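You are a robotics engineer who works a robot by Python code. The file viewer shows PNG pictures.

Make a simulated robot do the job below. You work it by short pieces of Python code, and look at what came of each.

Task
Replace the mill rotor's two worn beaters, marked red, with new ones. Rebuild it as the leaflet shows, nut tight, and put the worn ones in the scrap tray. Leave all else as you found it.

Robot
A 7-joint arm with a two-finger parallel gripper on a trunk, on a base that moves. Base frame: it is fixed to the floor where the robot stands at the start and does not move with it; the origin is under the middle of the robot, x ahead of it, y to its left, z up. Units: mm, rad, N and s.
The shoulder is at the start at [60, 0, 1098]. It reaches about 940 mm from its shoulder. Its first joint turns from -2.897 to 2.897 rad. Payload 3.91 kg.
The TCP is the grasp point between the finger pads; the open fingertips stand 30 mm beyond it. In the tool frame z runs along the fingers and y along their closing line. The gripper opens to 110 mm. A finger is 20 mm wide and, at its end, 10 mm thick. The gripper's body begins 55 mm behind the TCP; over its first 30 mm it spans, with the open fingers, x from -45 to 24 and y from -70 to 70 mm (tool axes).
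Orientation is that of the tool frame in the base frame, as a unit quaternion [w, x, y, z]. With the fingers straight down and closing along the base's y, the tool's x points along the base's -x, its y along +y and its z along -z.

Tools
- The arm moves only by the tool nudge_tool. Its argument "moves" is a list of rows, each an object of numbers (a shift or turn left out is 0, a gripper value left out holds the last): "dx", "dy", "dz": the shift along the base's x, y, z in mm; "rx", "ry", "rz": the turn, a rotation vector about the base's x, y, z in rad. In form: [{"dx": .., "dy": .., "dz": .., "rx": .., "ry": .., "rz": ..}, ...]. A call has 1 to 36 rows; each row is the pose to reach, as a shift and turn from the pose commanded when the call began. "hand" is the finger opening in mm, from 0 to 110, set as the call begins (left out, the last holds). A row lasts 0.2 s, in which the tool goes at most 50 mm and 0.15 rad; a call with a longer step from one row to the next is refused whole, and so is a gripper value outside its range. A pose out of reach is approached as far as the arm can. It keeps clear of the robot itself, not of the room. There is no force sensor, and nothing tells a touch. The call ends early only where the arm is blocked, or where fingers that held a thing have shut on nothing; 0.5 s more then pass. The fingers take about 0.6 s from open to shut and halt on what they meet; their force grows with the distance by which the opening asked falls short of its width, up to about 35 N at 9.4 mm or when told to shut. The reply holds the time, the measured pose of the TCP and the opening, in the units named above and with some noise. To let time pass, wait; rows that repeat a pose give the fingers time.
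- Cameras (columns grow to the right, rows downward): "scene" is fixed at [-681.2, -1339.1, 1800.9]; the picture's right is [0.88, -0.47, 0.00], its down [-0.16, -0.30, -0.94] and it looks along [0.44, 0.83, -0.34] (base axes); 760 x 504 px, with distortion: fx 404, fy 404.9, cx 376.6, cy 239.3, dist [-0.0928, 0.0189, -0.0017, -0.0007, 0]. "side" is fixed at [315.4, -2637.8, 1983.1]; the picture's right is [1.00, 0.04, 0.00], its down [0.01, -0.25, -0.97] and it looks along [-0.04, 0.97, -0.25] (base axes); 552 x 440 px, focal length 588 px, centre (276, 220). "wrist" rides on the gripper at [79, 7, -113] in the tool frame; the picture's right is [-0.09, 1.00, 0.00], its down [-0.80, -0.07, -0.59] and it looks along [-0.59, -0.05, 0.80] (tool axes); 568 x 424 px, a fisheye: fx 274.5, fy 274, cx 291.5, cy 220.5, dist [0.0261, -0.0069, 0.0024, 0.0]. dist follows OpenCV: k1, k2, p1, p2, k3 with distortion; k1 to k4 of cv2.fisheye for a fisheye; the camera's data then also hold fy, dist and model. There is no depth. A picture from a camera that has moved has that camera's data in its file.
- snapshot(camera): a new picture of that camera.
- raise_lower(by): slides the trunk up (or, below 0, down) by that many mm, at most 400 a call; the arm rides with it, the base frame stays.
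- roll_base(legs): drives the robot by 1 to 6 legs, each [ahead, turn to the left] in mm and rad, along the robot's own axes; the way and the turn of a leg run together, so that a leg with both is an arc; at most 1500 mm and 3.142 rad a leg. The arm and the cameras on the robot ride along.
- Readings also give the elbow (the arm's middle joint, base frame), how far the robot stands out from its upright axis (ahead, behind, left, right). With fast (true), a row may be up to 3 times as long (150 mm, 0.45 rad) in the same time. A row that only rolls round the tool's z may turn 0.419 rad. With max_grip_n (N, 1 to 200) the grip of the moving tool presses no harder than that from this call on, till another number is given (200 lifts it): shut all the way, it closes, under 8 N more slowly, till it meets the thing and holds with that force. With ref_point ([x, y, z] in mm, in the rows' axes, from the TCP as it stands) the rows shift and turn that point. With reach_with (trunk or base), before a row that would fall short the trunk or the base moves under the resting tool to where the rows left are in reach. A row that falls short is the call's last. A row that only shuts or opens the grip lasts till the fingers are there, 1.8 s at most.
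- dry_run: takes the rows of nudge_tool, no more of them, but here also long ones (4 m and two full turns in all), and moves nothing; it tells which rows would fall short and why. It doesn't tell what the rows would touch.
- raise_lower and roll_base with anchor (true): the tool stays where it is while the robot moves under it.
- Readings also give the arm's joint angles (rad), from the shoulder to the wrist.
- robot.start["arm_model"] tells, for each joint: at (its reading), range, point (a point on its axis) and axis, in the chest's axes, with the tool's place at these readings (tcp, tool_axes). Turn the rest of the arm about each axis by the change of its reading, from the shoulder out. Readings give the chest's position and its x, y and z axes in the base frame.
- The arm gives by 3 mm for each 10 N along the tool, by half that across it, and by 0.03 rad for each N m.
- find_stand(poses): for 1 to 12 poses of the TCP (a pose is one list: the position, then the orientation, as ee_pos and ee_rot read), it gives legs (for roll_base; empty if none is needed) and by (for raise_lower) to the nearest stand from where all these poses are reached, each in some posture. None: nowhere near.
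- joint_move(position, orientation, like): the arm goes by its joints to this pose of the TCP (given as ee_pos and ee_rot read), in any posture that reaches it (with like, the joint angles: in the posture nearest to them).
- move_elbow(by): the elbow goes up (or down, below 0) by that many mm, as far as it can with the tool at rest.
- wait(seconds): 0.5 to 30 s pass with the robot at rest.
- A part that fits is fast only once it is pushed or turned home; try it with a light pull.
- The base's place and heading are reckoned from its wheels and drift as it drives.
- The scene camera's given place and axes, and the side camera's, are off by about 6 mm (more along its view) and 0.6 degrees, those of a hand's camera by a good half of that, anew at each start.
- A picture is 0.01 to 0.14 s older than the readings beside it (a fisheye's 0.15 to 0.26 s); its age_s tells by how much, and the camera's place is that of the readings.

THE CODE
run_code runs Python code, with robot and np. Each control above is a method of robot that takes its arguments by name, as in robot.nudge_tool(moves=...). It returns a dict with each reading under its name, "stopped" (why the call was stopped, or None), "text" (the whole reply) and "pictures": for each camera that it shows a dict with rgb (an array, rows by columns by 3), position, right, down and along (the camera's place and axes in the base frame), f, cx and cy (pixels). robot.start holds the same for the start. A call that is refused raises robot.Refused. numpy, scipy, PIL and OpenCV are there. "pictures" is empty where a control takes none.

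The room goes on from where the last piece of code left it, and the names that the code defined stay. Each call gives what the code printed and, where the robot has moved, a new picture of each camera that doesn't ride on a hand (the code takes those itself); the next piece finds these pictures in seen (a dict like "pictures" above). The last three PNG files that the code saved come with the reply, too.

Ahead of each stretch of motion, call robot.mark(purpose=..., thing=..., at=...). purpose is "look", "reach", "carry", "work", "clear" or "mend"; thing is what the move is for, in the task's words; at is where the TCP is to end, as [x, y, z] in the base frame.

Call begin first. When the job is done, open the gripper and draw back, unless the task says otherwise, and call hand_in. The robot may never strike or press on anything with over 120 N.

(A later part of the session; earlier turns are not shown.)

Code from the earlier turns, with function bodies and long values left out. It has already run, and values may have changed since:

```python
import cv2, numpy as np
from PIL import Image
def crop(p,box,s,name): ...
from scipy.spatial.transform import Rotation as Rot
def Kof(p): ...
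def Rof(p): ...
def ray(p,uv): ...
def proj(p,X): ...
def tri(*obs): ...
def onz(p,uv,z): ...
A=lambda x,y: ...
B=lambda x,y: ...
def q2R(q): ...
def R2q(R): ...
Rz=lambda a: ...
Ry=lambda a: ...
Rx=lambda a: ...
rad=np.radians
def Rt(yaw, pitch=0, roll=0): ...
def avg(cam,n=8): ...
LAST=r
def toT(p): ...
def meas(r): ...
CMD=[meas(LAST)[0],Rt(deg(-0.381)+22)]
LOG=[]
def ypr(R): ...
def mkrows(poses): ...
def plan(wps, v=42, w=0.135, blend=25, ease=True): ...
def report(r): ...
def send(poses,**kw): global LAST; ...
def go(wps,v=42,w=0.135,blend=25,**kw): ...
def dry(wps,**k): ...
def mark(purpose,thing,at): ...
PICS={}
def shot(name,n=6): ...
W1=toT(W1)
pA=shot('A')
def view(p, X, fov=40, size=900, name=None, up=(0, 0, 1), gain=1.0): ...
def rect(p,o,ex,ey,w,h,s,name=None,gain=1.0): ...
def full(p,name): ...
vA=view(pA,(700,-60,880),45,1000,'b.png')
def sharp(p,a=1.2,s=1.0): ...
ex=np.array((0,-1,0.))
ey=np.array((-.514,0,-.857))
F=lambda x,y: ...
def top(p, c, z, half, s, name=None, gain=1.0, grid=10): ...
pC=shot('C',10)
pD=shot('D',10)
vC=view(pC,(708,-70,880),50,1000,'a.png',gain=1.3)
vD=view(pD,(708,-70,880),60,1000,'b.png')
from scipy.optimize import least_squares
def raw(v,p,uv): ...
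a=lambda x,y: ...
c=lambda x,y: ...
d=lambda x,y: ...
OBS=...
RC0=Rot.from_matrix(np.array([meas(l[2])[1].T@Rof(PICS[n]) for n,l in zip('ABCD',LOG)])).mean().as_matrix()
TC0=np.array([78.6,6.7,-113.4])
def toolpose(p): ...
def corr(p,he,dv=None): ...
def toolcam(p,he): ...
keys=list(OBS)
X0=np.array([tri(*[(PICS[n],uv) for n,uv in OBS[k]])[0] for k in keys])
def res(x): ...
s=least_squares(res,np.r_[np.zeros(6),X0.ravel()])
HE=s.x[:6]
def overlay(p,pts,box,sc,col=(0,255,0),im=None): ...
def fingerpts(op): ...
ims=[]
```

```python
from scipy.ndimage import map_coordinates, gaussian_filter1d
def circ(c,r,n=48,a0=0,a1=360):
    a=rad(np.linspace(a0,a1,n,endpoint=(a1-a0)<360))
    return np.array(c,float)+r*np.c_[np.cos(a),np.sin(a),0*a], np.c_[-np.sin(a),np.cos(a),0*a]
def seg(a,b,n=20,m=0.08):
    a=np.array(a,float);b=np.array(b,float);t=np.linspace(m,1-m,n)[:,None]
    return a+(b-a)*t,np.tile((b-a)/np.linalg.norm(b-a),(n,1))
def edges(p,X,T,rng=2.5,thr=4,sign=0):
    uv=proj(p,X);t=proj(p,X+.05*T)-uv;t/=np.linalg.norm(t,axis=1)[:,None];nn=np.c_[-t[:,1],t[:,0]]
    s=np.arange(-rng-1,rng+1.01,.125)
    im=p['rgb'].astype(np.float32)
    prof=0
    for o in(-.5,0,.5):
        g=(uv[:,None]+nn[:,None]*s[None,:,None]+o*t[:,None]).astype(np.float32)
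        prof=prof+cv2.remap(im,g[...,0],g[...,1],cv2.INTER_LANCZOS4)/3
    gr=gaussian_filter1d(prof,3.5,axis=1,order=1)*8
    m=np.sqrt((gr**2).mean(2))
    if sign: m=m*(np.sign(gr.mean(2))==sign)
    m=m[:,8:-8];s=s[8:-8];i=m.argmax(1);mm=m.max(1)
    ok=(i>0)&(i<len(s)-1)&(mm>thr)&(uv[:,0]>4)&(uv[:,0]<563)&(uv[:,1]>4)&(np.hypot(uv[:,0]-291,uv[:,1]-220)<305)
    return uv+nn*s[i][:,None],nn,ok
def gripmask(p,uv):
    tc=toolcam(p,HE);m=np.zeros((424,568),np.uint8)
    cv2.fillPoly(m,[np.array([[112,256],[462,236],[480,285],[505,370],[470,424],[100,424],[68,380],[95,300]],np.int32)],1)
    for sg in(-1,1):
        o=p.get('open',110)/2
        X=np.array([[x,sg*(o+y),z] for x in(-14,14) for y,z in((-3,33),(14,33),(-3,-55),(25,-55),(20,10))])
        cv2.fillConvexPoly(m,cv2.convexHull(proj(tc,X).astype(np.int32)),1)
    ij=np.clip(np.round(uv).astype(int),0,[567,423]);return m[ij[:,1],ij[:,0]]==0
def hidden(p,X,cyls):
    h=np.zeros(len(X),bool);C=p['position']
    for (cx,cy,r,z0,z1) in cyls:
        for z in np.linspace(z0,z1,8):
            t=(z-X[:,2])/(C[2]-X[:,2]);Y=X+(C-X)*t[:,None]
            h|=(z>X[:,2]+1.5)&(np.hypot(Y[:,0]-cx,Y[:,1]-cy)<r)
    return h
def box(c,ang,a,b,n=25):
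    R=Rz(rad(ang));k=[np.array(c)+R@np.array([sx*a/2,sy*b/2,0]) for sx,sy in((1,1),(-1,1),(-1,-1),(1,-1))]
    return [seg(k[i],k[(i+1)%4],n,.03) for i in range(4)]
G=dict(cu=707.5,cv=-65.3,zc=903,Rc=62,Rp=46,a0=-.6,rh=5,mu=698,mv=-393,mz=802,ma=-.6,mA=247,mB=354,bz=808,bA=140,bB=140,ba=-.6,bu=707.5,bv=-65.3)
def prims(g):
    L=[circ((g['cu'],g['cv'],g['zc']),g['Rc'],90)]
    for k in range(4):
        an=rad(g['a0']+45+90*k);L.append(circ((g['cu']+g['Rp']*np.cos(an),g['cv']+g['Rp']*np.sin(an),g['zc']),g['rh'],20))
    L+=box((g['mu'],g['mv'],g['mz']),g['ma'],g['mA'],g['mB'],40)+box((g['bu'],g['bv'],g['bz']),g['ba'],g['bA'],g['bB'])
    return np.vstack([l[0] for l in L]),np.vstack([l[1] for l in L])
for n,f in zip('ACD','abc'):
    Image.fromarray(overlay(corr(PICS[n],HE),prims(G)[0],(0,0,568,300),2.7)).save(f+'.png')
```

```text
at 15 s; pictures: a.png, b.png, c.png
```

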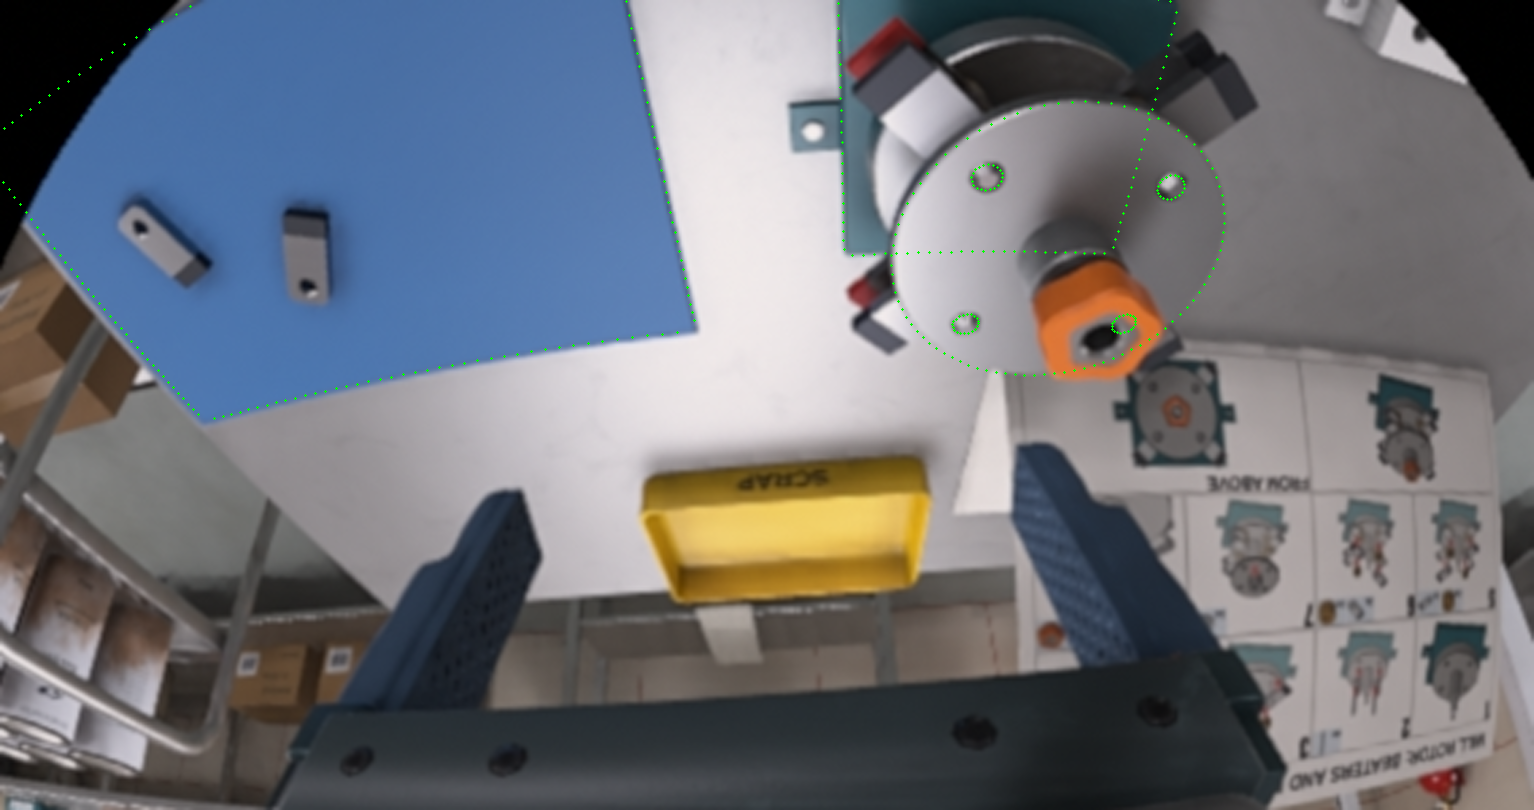

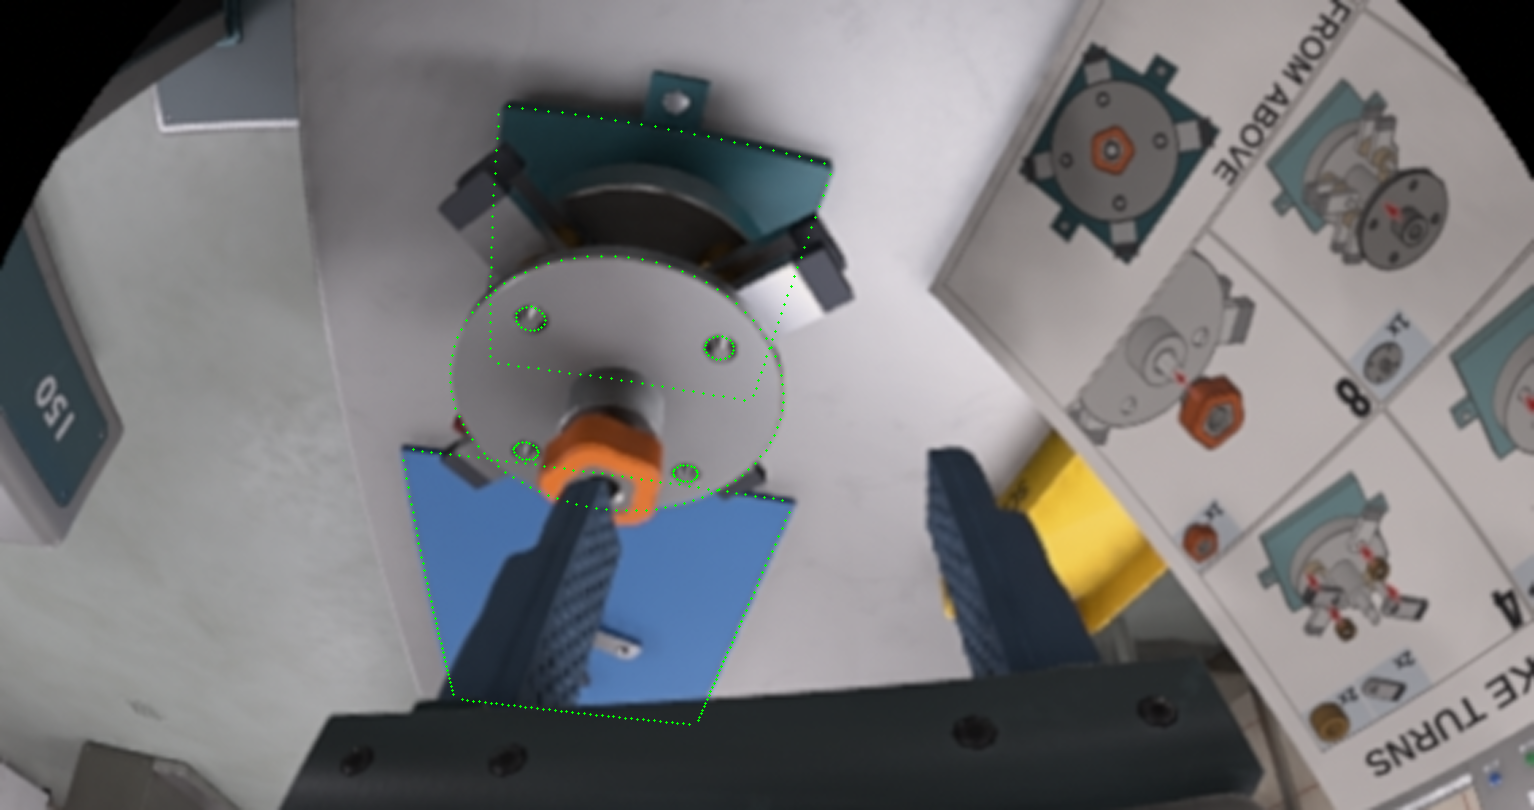

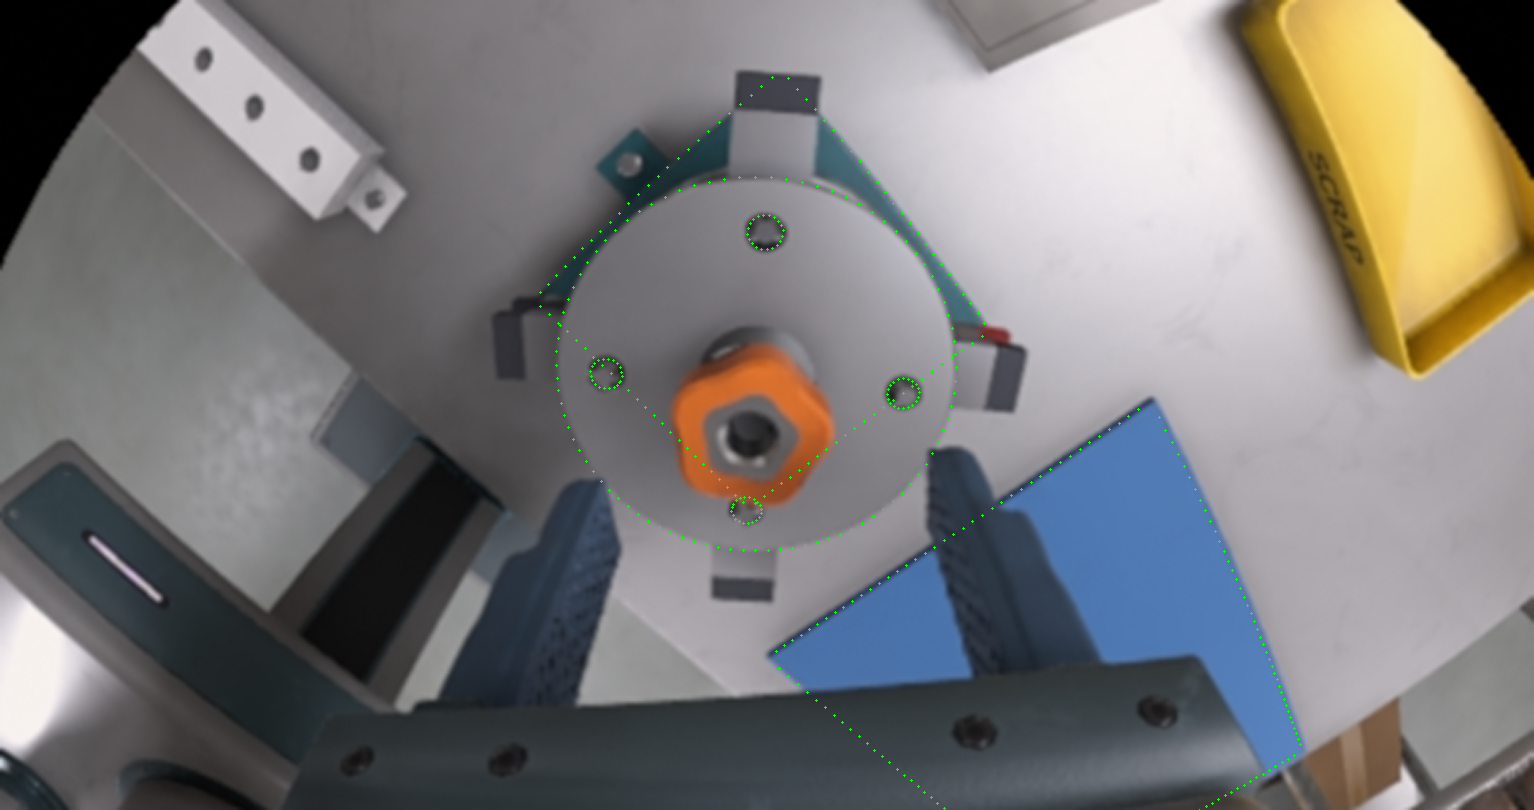

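```python
o=np.array((1005,380,1085.));SC=2.0
RI={n:cv2.cvtColor(rect(corr(PICS[n],HE),o,ex,ey,460,340,SC),cv2.COLOR_RGB2GRAY).astype(np.float32) for n in ['A','B','C','W1']}
def lp(xy): return o+ex*xy[0]/SC+ey*xy[1]/SC
def okv(n,xy,h):
    q=corr(PICS[n],HE);uv=proj(q,[lp((xy[0]+i,xy[1]+j)) for i in(-h,h) for j in(-h,h)])
    return gripmask(PICS[n],uv).all() and (uv[:,0]>3).all() and (uv[:,0]<564).all() and (uv[:,1]>3).all() and (np.hypot(uv[:,0]-291,uv[:,1]-220)<305).all()
LO={}
for ref,others in(('B',['A','C','W1']),('C',['A','W1'])):
    fs=cv2.goodFeaturesToTrack(cv2.GaussianBlur(RI[ref],(0,0),2),150,.02,28,blockSize=9).reshape(-1,2).astype(int);h=26;sr=24
    for x,y in fs:
        if min(x,y)<h+sr+1 or x>920-h-sr-1 or y>680-h-sr-1 or not okv(ref,(x,y),h) or (ref=='C' and y<450): continue
        ob=[(ref,proj(corr(PICS[ref],HE),lp((x,y)))[0])]
        for n in others:
            T=cv2.GaussianBlur(RI[ref],(0,0),1.5 if n=='C' else 2.5)[y-h:y+h+1,x-h:x+h+1]
            m=cv2.matchTemplate(RI[n][y-h-sr:y+h+sr+1,x-h-sr:x+h+sr+1],T,cv2.TM_CCOEFF_NORMED)
            j,i=np.unravel_index(m.argmax(),m.shape)
            if m.max()<.88 or min(i,j)==0 or max(i,j)==2*sr: continue
            di=.5*(m[j,i-1]-m[j,i+1])/(m[j,i-1]-2*m[j,i]+m[j,i+1]);dj=.5*(m[j-1,i]-m[j+1,i])/(m[j-1,i]-2*m[j,i]+m[j+1,i])
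            xy=(x+i+di-sr,y+j+dj-sr)
            if okv(n,xy,h): ob.append((n,proj(corr(PICS[n],HE),lp(xy))[0]))
        if len(ob)>1: LO['L%s%d_%d'%(ref,x,y)]=ob
from collections import Counter
print(Counter(tuple(n for n,_ in v) for v in LO.values()))
U=lambda x,y:(140+(x+.5)/5-.5,150+(y+.5)/5-.5)
FO=[(110.1,-1,1,U(266,157)),(110.1,-1,-1,U(304,283)),(110.1,1,1,U(1183,72)),(110.1,1,-1,U(1174,206)),(70.1,-1,-1,U(451,265)),(70.1,1,1,U(1019,83)),(70.1,1,-1,U(1016,218))]
ALL={**OBS,**LO}
def bundle(ALL,views,sp=.3,sr=.7):
    keys=list(ALL);X0=np.array([tri(*[(corr(PICS[n],HE),uv) for n,uv in ALL[k]])[0] for k in keys])
    idx={n:[(i,uv) for i,k in enumerate(keys) for m,uv in ALL[k] if m==n] for n in views}
    nv=len(views)
    def res(x):
        he=x[:6];fg=x[6:9];dv=x[9:9+6*nv].reshape(-1,6);X=x[9+6*nv:].reshape(-1,3);r=[]
        for j,n in enumerate(views):
            r.append(((proj(corr(PICS[n],he,dv[j]),X[[i for i,_ in idx[n]]])-np.array([u for _,u in idx[n]]))/.35).ravel())
        tc=toolcam(pA,he)
        r.append(((proj(tc,[[sx*(10+fg[0]),sy*(op/2+fg[1]),30+fg[2]] for op,sy,sx,_ in FO])-np.array([f[3] for f in FO]))/.5).ravel())
        return np.r_[np.concatenate(r),he[:3]/3,he[3:]/6,fg/[.7,.5,.5],(dv/[sp,sp,sp,sr,sr,sr]).ravel()]
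    s=least_squares(res,np.r_[HE,np.zeros(3+6*nv),X0.ravel()],loss='soft_l1',x_scale='jac')
    print('he',s.x[:6],'sd',np.sqrt(np.diag(np.linalg.pinv(s.jac.T@s.jac)))[:6],'fg',s.x[6:9],'rms',np.sqrt(np.mean(s.fun**2)))
    print(s.x[9:9+6*nv].reshape(-1,6))
    return s.x[:6],dict(zip(keys,s.x[9+6*nv:].reshape(-1,3)))
HE,XP=bundle(ALL,['A','B','C','D','W1'])
for k in OBS:print(k,XP[k])
top(corr(pD,HE),XP['nut'],XP['nut'][2],40,12,'a.png');
```

```text
Counter({('B', 'A', 'W1'): 37, ('B', 'C'): 19, ('B', 'W1'): 14, ('B', 'A'): 11, ('B', 'C', 'W1'): 8, ('B', 'A', 'C', 'W1'): 6, ('C', 'A', 'W1'): 5, ('C', 'A'): 5})
he [ 1.93  4.37 -3.48 -7.86 -1.2   5.95] sd [0.38 0.27 0.48 1.07 1.24 1.  ] fg [-0.58  1.32 -0.3 ] rms 0.468674460759038
[[-0.99  0.6   0.02  0.44  0.04 -3.61]
 [-0.23  0.12  0.34 -0.1   0.04  0.02]
 [ 0.43 -0.14 -0.12 -0.05  0.19  2.29]
 [ 0.28 -0.79 -0.16 -0.31 -0.09 -0.13]
 [ 0.02  0.02 -0.   -0.07  0.04  0.17]]
hFL [674.16 -32.55 905.46]
hFR [673.3  -97.67 905.2 ]
hBR [738.55 -98.75 905.25]
hBL [739.61 -33.47 906.  ]
nut [706.41 -65.71 949.66]
bolt [708.04  16.55 808.95]
matNE [ 822.19 -219.52  802.98]
matNW [ 574.79 -214.26  804.99]
BL1 [780.95  -9.39 894.67]
BL2 [764.2    7.32 895.55]
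FL1 [650.63   8.75 880.07]
FL2 [633.9   -7.6  878.85]
FR1 [ 632.58 -121.56  894.11]
FR2 [ 648.23 -137.68  893.97]
BR1 [ 778.77 -123.99  878.87]
BR2 [ 762.27 -139.16  880.86]
leaf [841.53 -46.81 807.93]
at 15 s; pictures: a.png
```

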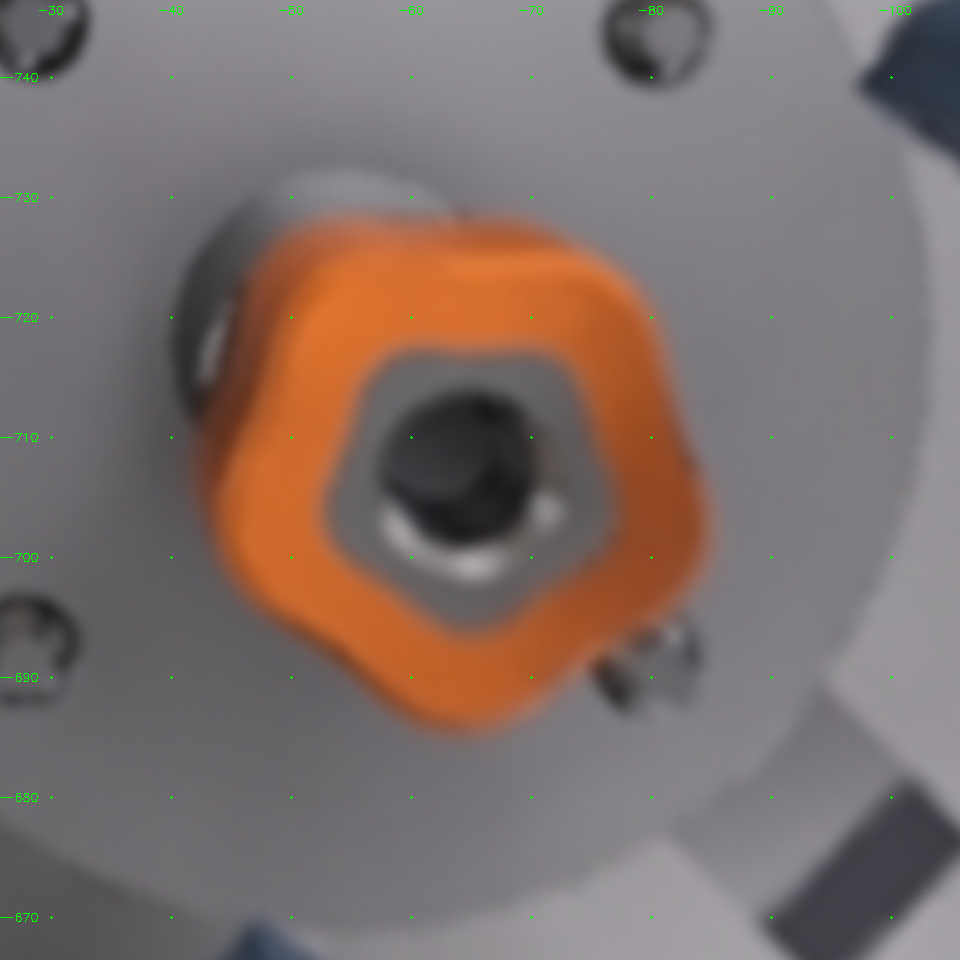

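```python
r=robot.wait(seconds=0.5);report(r)
pD2=shot('D2',10)
print(pD['position'],pD2['position'],Rot.from_matrix(Rof(pD2)@Rof(pD).T).as_rotvec()*1e3,pD['age_s'],pD2['age_s'])
g1=cv2.cvtColor(pD['rgb'],cv2.COLOR_RGB2GRAY);g2=cv2.cvtColor(pD2['rgb'],cv2.COLOR_RGB2GRAY)
f=cv2.goodFeaturesToTrack(g1[:160],40,.05,8)
f2,st,_=cv2.calcOpticalFlowPyrLK(g1,g2,f,None)
print(np.median((f2-f).reshape(-1,2),0),np.std((f2-f).reshape(-1,2),0))
print(toolpose(pD2)[0],ypr(toolpose(pD2)[1]))
```

```text
t 15.6 pos [ 708.09  -71.34 1005.2 ] ypr [-125.73   -0.14   -0.08] err [ 0.09 -1.34  0.2 ] open 70.1 q [1.009, 0.562, 1.155, 2.142, 2.459, -0.878, -0.382] chest z 1096.7  
[ 759.22  -11.31 1119.1 ] [ 759.31  -11.28 1119.1 ] [-0.57  0.12  1.33] 0.196 0.203
[0.35 0.31] [0.36 0.4 ]
[ 707.89  -70.75 1005.52] [-125.76   -0.15   -0.14]
at 16 s; pictures: scene, side
```

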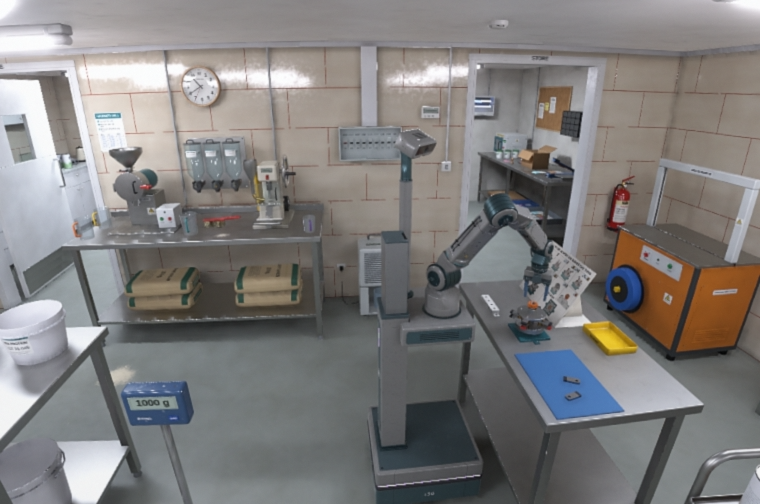

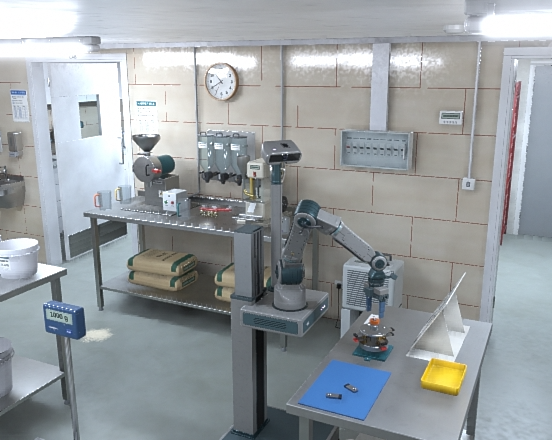

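```python
def dirv(a): return np.array([np.cos(rad(a)),np.sin(rad(a)),0])
C0=np.array([706.4,-65.2,0])
Z=lambda z:np.array([0,0,float(z)])
mark('reach','nut',C0+1.4*dirv(-36)+Z(959))
go([(C0+1.4*dirv(-36)+Z(959),Rt(-126))],v=20,hand=58)
pE=shot('E',8)
print(toolpose(pE)[0],ypr(toolpose(pE)[1]))
r=send([(CMD[0],CMD[1])],hand=0)
pF=shot('F',8)
print(toolpose(pF)[0],ypr(toolpose(pF)[1]))
def near(p,name=None,box=(160,90,420,270),sc=4,gain=1.0):
    x0,y0,x1,y1=box
    im=cv2.resize(np.ascontiguousarray(p['rgb'][y0:y1,x0:x1][::-1,::-1]),None,fx=sc,fy=sc,interpolation=cv2.INTER_CUBIC)
    if gain!=1: im=(255*(im/255.)**(1/gain)).astype(np.uint8)
    if name: Image.fromarray(im).save(name)
    return im
near(pE,'a.png',(110,20,470,280),3.5);near(pF,'b.png',(110,20,470,280),3.5);
```

```text
t 17.0 pos [707.24 -67.37 957.6 ] ypr [-126.06   -0.17   -0.19] err [-0.3  -1.35 -1.4 ] open 58.0 q [0.904, 0.63, 1.033, 2.18, 2.344, -0.78, -0.279] chest z 1096.7  
[707.68 -66.95 958.99] [-125.97   -0.09   -0.08]
t 17.9 pos [706.23 -65.94 957.5 ] ypr [-125.95   -0.06   -0.22] err [-1.3   0.08 -1.5 ] open 39.0 q [0.904, 0.63, 1.033, 2.18, 2.346, -0.782, -0.279] chest z 1096.7  
[706.05 -67.46 958.21] [-125.87   -0.09   -0.24]
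at 18 s; pictures: scene, side, a.png, b.png
```

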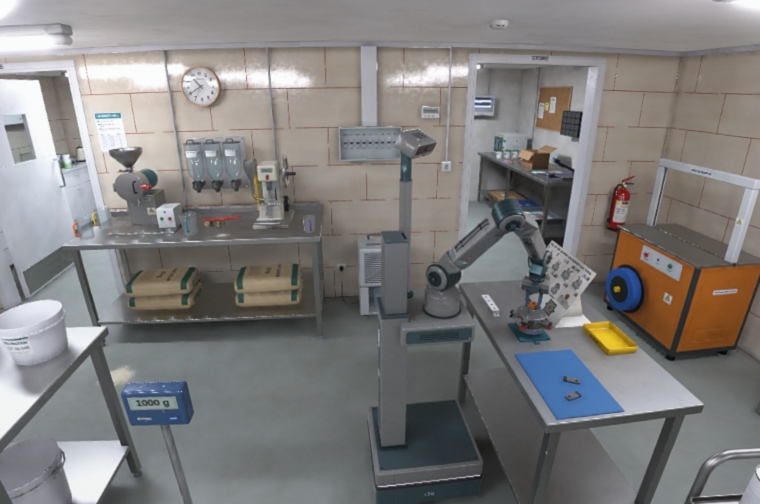

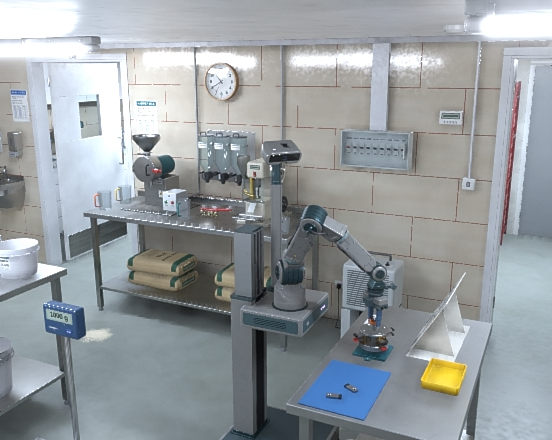

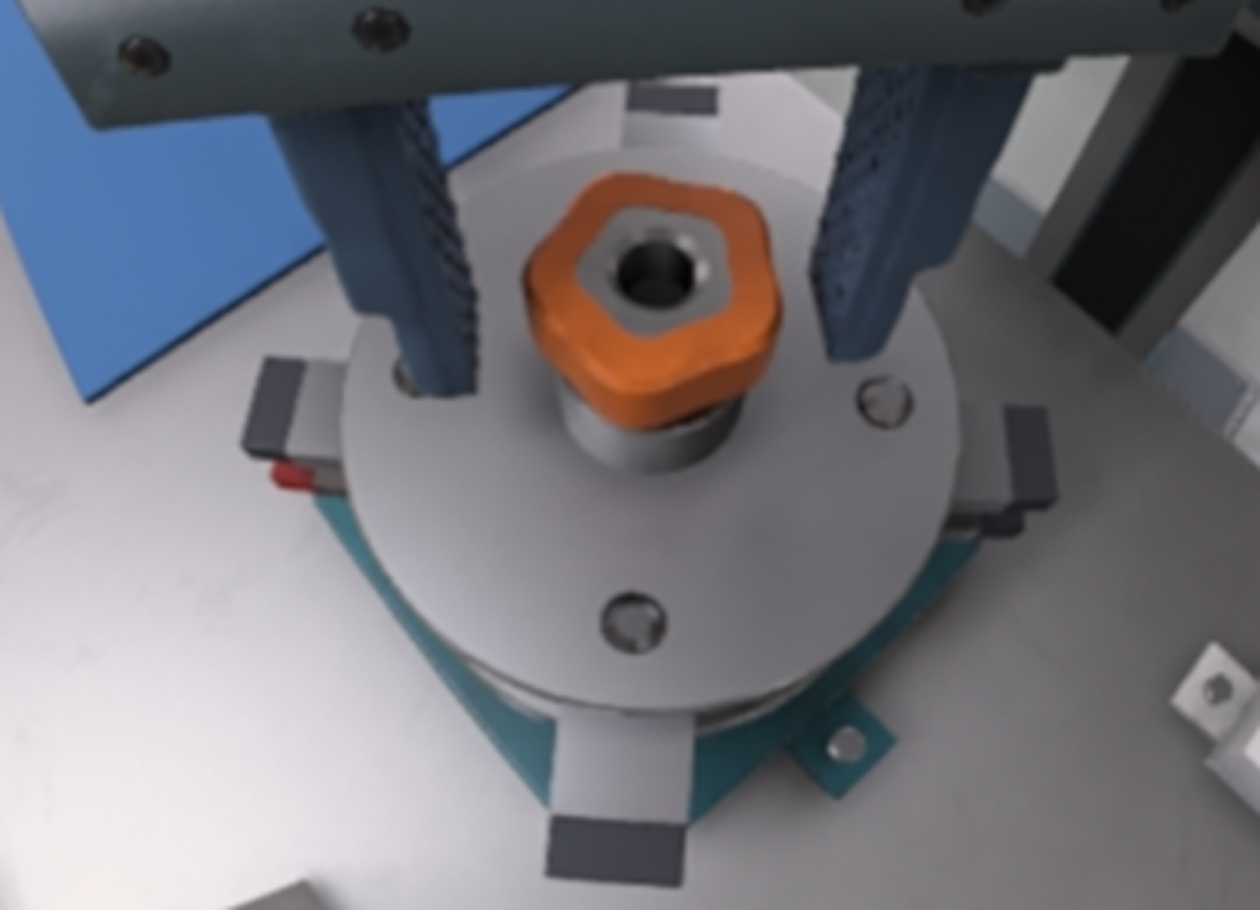

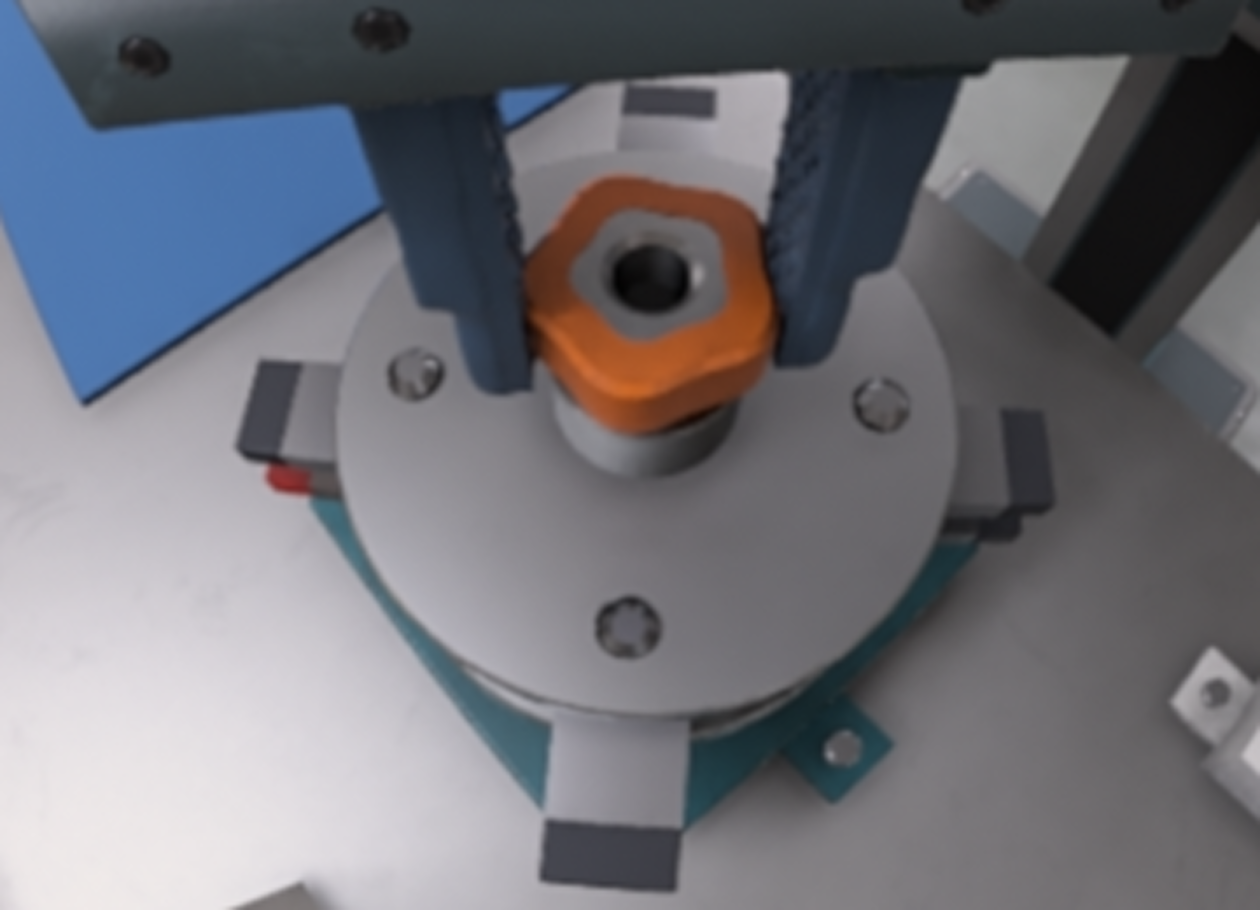

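```python
def turn(y0,y1,z0,z1,side=1,step=8.2,c=None,off=1.4):
    c=C0 if c is None else c
    n=int(np.ceil(abs(y1-y0)/step))
    return [(c+side*off*dirv(y+90)+Z(z),Rt(y)) for y,z in zip(np.linspace(y0,y1,n+1)[1:],np.linspace(z0,z1,n+1)[1:])]
mark('work','nut',C0+Z(960))
r=send(turn(-126,-72,959,959.4))
pG=shot('G',8);near(pG,'a.png',(110,20,470,280),3.5);print(LAST['text'])
```

```text
t 19.7 pos [706.77 -65.94 957.8 ] ypr [-72.3   -0.07  -0.25] err [-0.97 -1.17 -1.6 ] open 39.0 q [1.007, 0.777, 1.215, 2.178, 2.171, -0.92, -1.066] chest z 1097.4  
time: 19.7
ee_pos: [630.6, -325.9, 957.8]
ee_rot: [-0.002, 0.733, 0.68, -0.001]
opening: 39.0
joint angles: [1.007, 0.777, 1.215, 2.178, 2.171, -0.92, -1.066]
elbow: [353.7, -419.0, 1358.7]
joints allow a turn about the tool's z of: [4.538, -2.094]
trunk travel left (down, up): [-543.0, 67.0]
robot x, y, heading: [216.9, -132.1, -0.381]
stands out: [520.0, 255.0, 258.0, 296.0]
chest position: [213.3, -134.3, 1097.4]
chest axes: [[0.9284, -0.3716, 0.0001], [0.3716, 0.9284, 0.0005], [-0.0002, -0.0005, 1.0]]
at 20 s; pictures: scene, side, a.png
```

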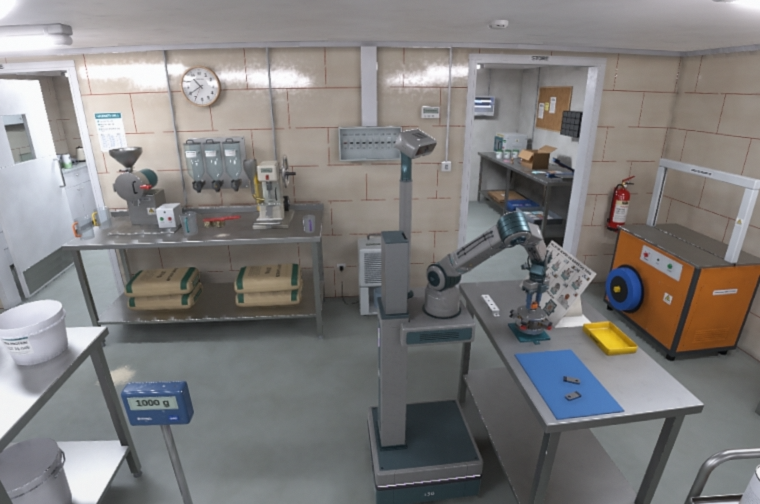

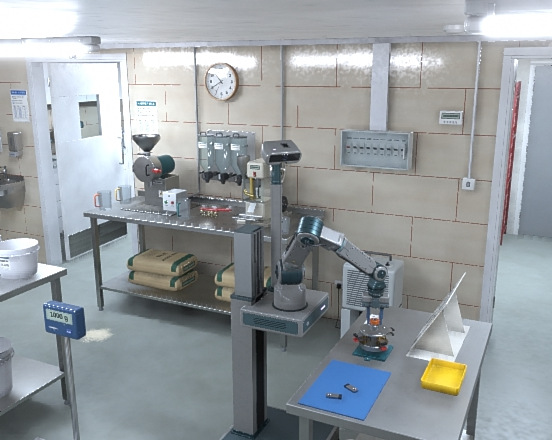

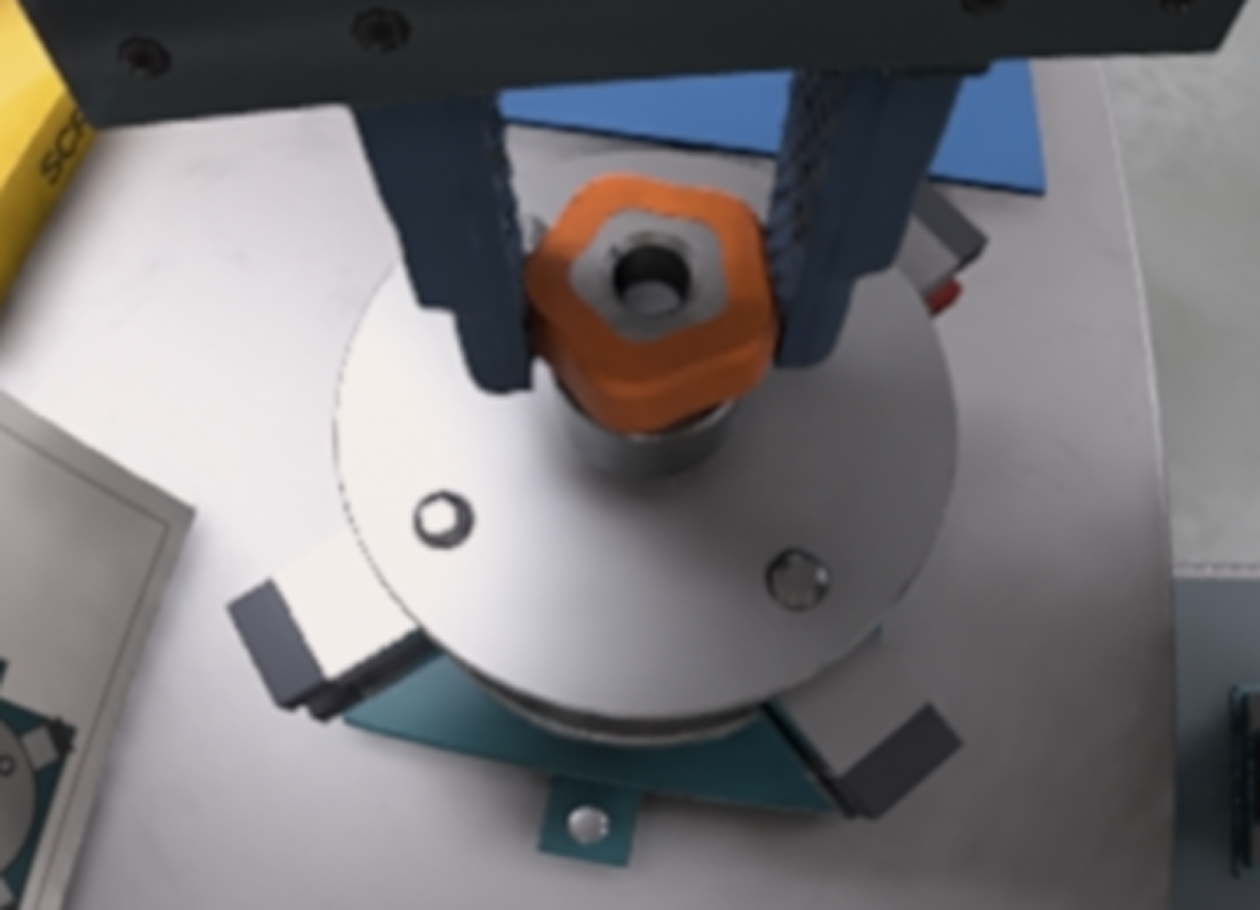

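```python
try:
    r=send(turn(-72,18,959.4,960.6,step=18))
except robot.Refused as e:
    print('refused',e); r=send(turn(-72,18,959.4,960.6))
pH=shot('H',8);near(pH,'a.png',(110,20,470,280),3.5);print(LAST['text'])
G.update(cu=706.4,cv=-65.5,zc=905.3,Rc=62,Rp=46,a0=-.9,rh=5.3,mu=696,mv=-394,mz=804,ma=-.9,mA=248,mB=355,bz=810,ba=-.9,bu=706.4,bv=-65.5)
def visible(p,X,extra=()):
    return ~hidden(p,X,[(706.4,-65.4,64,830,905),(706.4,-65.4,24,905,952)]+[(706.4+su*r,-65.4+sv*r,18,850,895) for su in(-1,1) for sv in(-1,1) for r in(46,60)]+list(extra))&gripmask(p,proj(p,X))
DV={}
def jointfit(views,free,fit_he=True,iters=(4,3,2,1.5),sp=.7,sr=1.5,pf=None,vis=None):
    global HE
    pf=pf or prims;vis=vis or visible
    for n in views: DV.setdefault(n,np.zeros(6))
    for rng in iters:
        E={}
        X,T=pf(G)
        for n in views:
            q=corr(PICS[n],HE,DV[n]);e,nn,ok=edges(q,X,T,rng);ok&=vis(q,X);E[n]=(e[ok],nn[ok],ok)
        def res(x):
            he=x[:6] if fit_he else HE;g={**G,**dict(zip(free,x[6:6+len(free)]))};dv=x[6+len(free):].reshape(-1,6);X=pf(g)[0];r=[]
            for j,n in enumerate(views):
                e,nn,ok=E[n];r.append(((proj(corr(PICS[n],he,dv[j]),X[ok])-e)*nn).sum(1)/.35)
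            r=np.concatenate(r);r=np.sign(r)*np.sqrt(np.log1p(r**2))*.6
            tc=toolcam(pA,he)
            rf=((proj(tc,[[sx*9.6,sy*(op/2+1),30] for op,sy,sx,_ in FO])-np.array([f[3] for f in FO]))/.8).ravel()
            return np.r_[r,rf,(x[:6]-HE1)/[.8,.6,1,2,2,2],(dv/[sp,sp,sp,sr,sr,sr]).ravel()]
        s=least_squares(res,np.r_[HE,[G[k] for k in free],np.concatenate([DV[n] for n in views])],x_scale='jac')
        if fit_he: HE=s.x[:6]
        G.update(zip(free,s.x[6:6+len(free)]));DV.update(zip(views,s.x[6+len(free):].reshape(-1,6)))
    print('HE',HE,{k:round(float(G[k]),2) for k in free})
    for n in views:
        q=corr(PICS[n],HE,DV[n]);e,nn,ok=E[n];rr=((proj(q,pf(G)[0][ok])-e)*nn).sum(1)
        print(n,ok.sum(),'mad %.2f'%np.median(abs(rr)),'dv',DV[n],'tool',q['tool'][0],ypr(q['tool'][1]),'-cmd',q['tool'][0]-PICS[n]['cmd'][0])
HE1=HE.copy()
jointfit(['A','C','D2','E','F','G','H'],list(G))
Image.fromarray(overlay(corr(pH,HE,DV['H']),prims(G)[0],(0,0,568,300),2.7)).save('b.png')
```

```text
t 21.0 pos [707.95 -65.68 959.4 ] ypr [17.87 -0.11 -0.23] err [ 1.99 -1.81 -1.2 ] open 39.0 q [1.089, 1.031, 1.428, 2.182, 1.96, -1.168, -2.477] chest z 1099.0  
time: 21.0
ee_pos: [631.8, -326.1, 959.4]
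ee_rot: [-0.001, 0.036, 0.999, -0.002]
opening: 39.0
joint angles: [1.089, 1.031, 1.428, 2.182, 1.96, -1.168, -2.477]
elbow: [339.4, -476.5, 1289.5]
joints allow a turn about the tool's z of: [6.109, -0.524]
trunk travel left (down, up): [-543.0, 67.0]
robot x, y, heading: [216.9, -132.1, -0.381]
stands out: [514.0, 255.0, 258.0, 357.0]
chest position: [214.8, -132.7, 1099.0]
chest axes: [[0.9286, -0.371, -0.0006], [0.371, 0.9286, 0.0003], [0.0005, -0.0005, 1.0]]
HE [ 1.98  4.18 -2.99 -7.37 -1.63  6.64] {'cu': 706.13, 'cv': -66.23, 'zc': 904.07, 'Rc': 61.99, 'Rp': 46.37, 'a0': -1.05, 'rh': 5.8, 'mu': 695.56, 'mv': -400.14, 'mz': 801.14, 'ma': -0.94, 'mA': 252.69, 'mB': 368.08, 'bz': 810.09, 'bA': 139.93, 'bB': 140.68, 'ba': -0.89, 'bu': 706.63, 'bv': -66.37}
A 229 mad 0.14 dv [-0.65  0.46 -1.07  0.82  1.61 -1.25] tool [ 670.1  -171.54 1043.13] [-0.06 26.59 -0.17] -cmd [ 0.1  -1.54 -1.87]
C 215 mad 0.23 dv [ 0.12  0.05 -0.28 -0.79 -1.03  3.38] tool [ 741.99    9.31 1029.65] [-69.85  20.12   0.05] -cmd [-0.01 -0.69 -0.35]
D2 238 mad 0.13 dv [ 0.28 -0.66  0.15 -1.09  0.37  0.47] tool [ 708.17  -71.41 1005.66] [-125.74   -0.08   -0.12] -cmd [ 0.17 -1.41  0.66]
E 177 mad 0.13 dv [-0.34  0.2  -0.04  1.14  0.85 -0.12] tool [707.34 -66.75 958.95] [-125.98   -0.11   -0.16] -cmd [-0.2  -0.72 -0.05]
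F 191 mad 0.13 dv [ 0.06  0.52  0.46  0.52  0.41 -1.29] tool [706.11 -66.94 958.67] [-125.94   -0.1    -0.28] -cmd [-1.42 -0.92 -0.33]
G 86 mad 0.39 dv [-0.16  0.11  0.06 -0.18  0.27 -0.4 ] tool [706.84 -66.82 959.3 ] [-72.31   0.02  -0.12] -cmd [-0.9  -2.05 -0.1 ]
H 84 mad 0.46 dv [ 0.71 -0.68  0.72 -0.27 -0.23 -0.37] tool [706.96 -66.2  958.98] [17.84 -0.04 -0.25] -cmd [ 0.99 -2.33 -1.62]
at 21 s; pictures: scene, side, a.png, b.png
```

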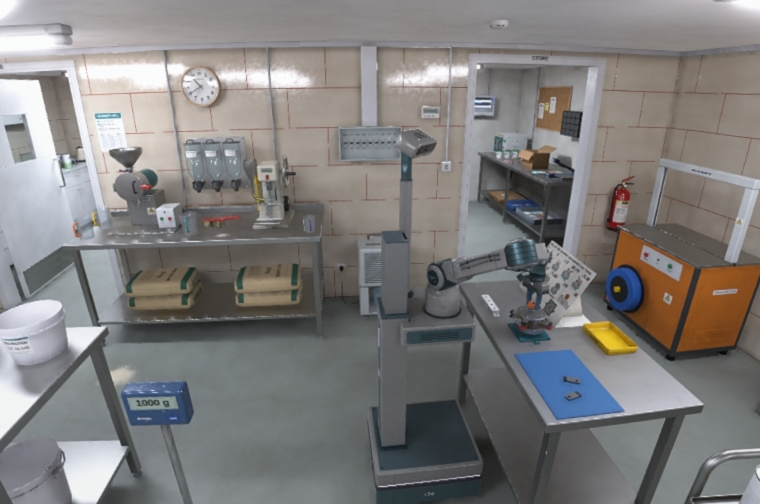

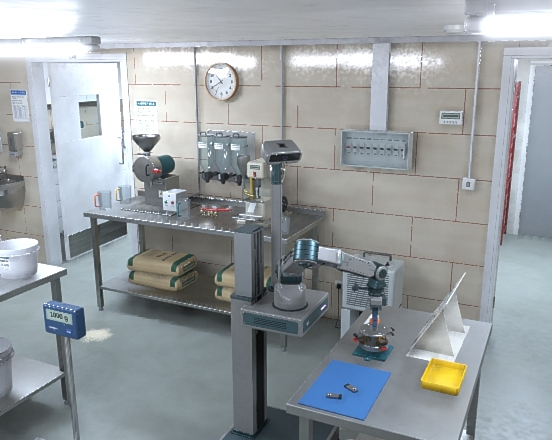

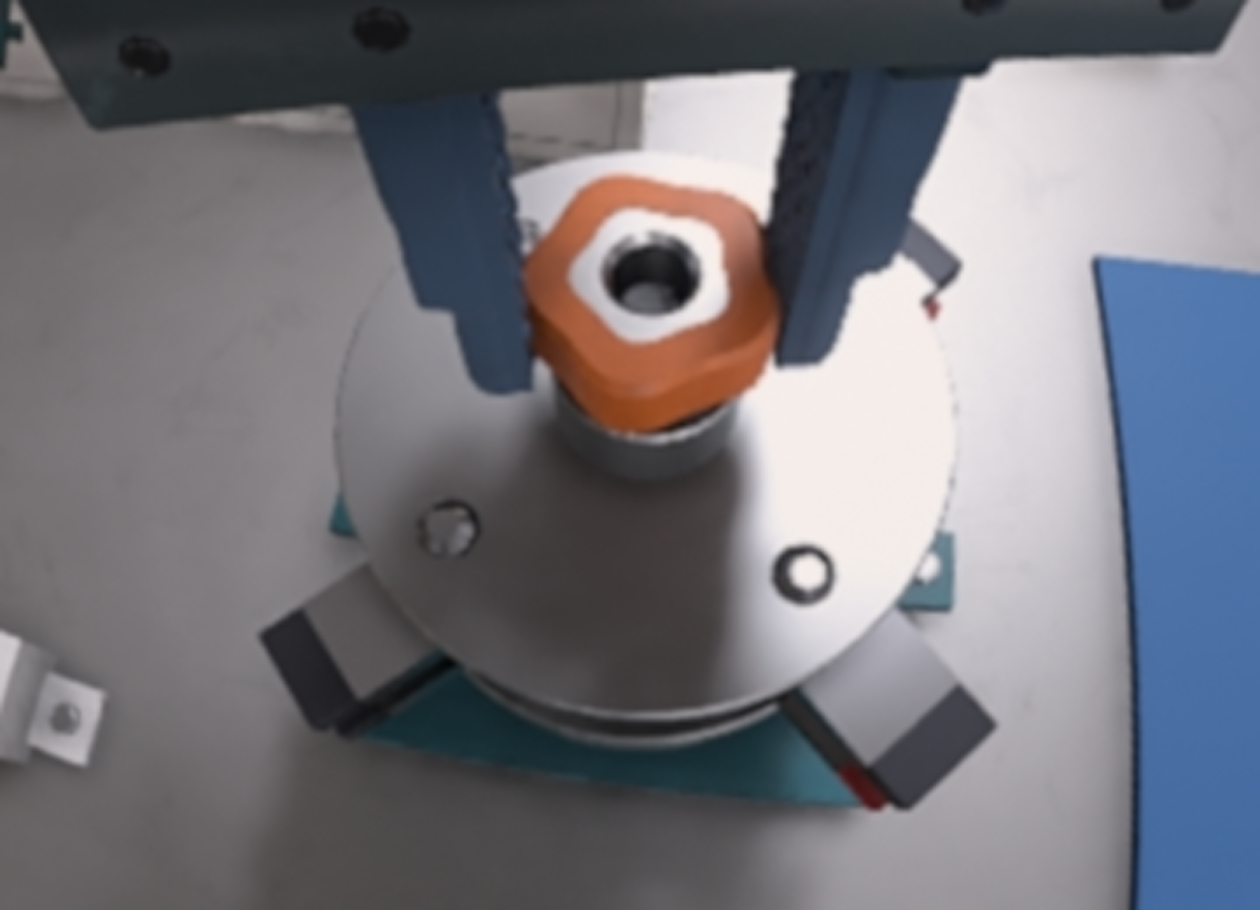

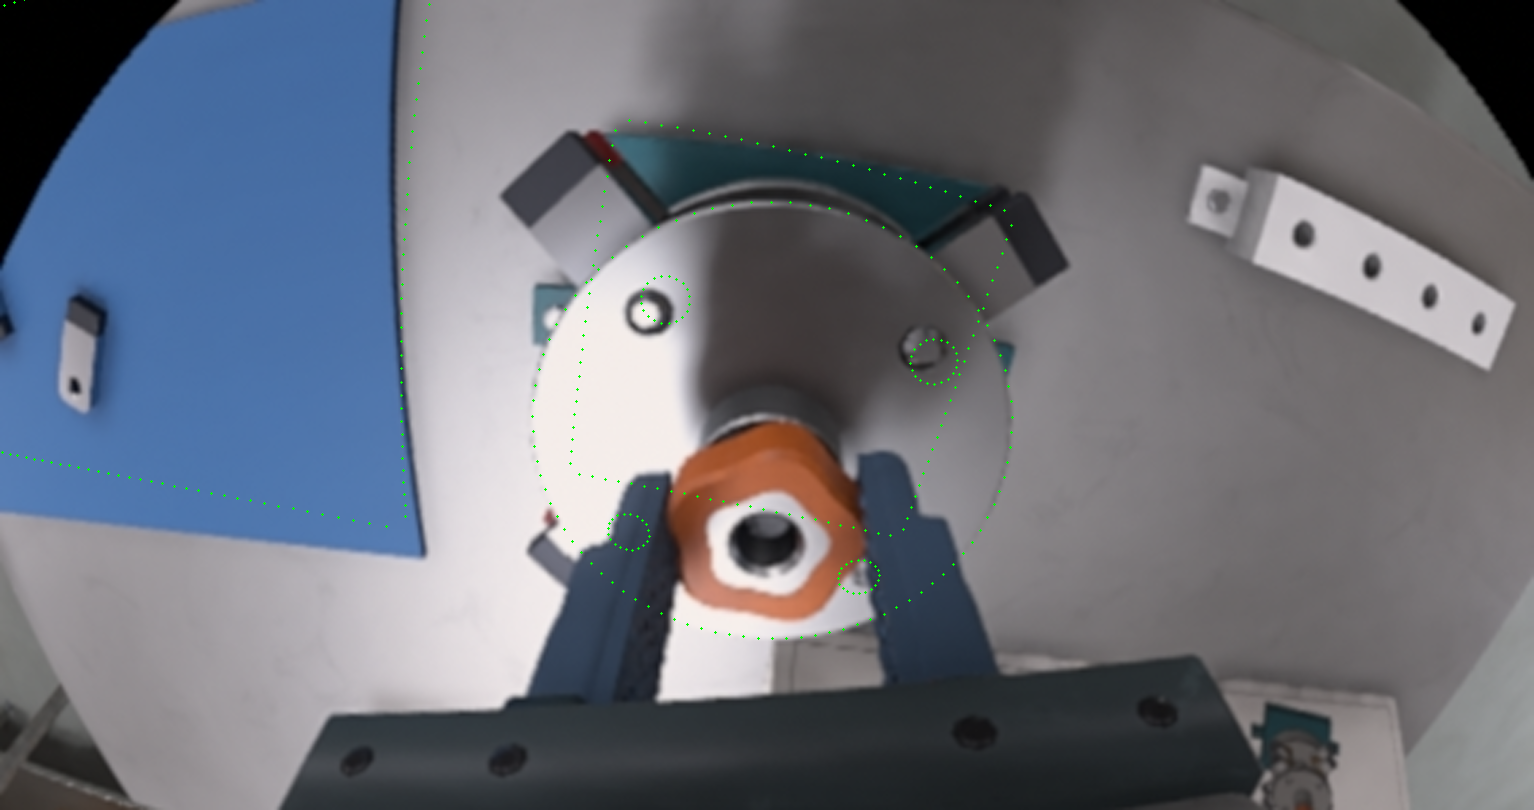

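```python
C0=np.array([706.4,-65.5,0])
def settle(name,n=8):
    global LAST
    LAST=robot.wait(seconds=0.5);return shot(name,n)
r=send([(C0+1.0*dirv(108)+Z(963.5),Rt(18))])
pI=settle('I')
jointfit(['A','C','D2','E','F','I'],list(G))
Image.fromarray(overlay(corr(pI,HE,DV['I']),prims(G)[0],(0,0,568,300),2.7)).save('b.png')
```

```text
t 21.4 pos [707.95 -65.68 959.4 ] ypr [17.87 -0.11 -0.23] err [ 1.86 -1.13 -4.1 ] open 39.0 q [1.091, 1.031, 1.429, 2.182, 1.962, -1.168, -2.478] chest z 1098.8  
HE [ 2.01  4.04 -2.89 -8.19 -2.19  6.18] {'cu': 706.17, 'cv': -66.27, 'zc': 904.25, 'Rc': 61.97, 'Rp': 46.34, 'a0': -1.01, 'rh': 5.77, 'mu': 695.86, 'mv': -399.91, 'mz': 801.71, 'ma': -0.92, 'mA': 252.3, 'mB': 367.67, 'bz': 810.15, 'bA': 140.06, 'bB': 140.37, 'ba': -0.99, 'bu': 706.62, 'bv': -66.47}
A 230 mad 0.13 dv [-0.63  0.43 -0.89  0.22  1.52 -1.34] tool [ 670.11 -171.57 1043.31] [-0.05 26.6  -0.21] -cmd [ 0.11 -1.57 -1.69]
C 215 mad 0.18 dv [ 0.01 -0.   -0.23 -0.96 -0.78  3.28] tool [ 741.88    9.26 1029.71] [-69.85  20.12   0.03] -cmd [-0.12 -0.74 -0.29]
D2 238 mad 0.13 dv [ 0.27 -0.61  0.26 -1.13  0.42  0.4 ] tool [ 708.17  -71.37 1005.78] [-125.74   -0.08   -0.12] -cmd [ 0.17 -1.37  0.78]
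E 176 mad 0.13 dv [-0.32  0.2   0.12  1.05  0.93 -0.26] tool [707.36 -66.75 959.12] [-125.98   -0.1    -0.16] -cmd [-0.18 -0.73  0.12]
F 192 mad 0.13 dv [ 0.06  0.5   0.64  0.6   0.37 -1.45] tool [706.11 -66.96 958.85] [-125.95   -0.1    -0.28] -cmd [-1.42 -0.94 -0.15]
I 180 mad 0.15 dv [ 0.61 -0.51  0.09  0.99 -0.04 -0.25] tool [706.86 -66.06 958.34] [17.91 -0.04 -0.19] -cmd [ 0.77 -1.51 -5.16]
at 22 s; pictures: scene, side, b.png
```

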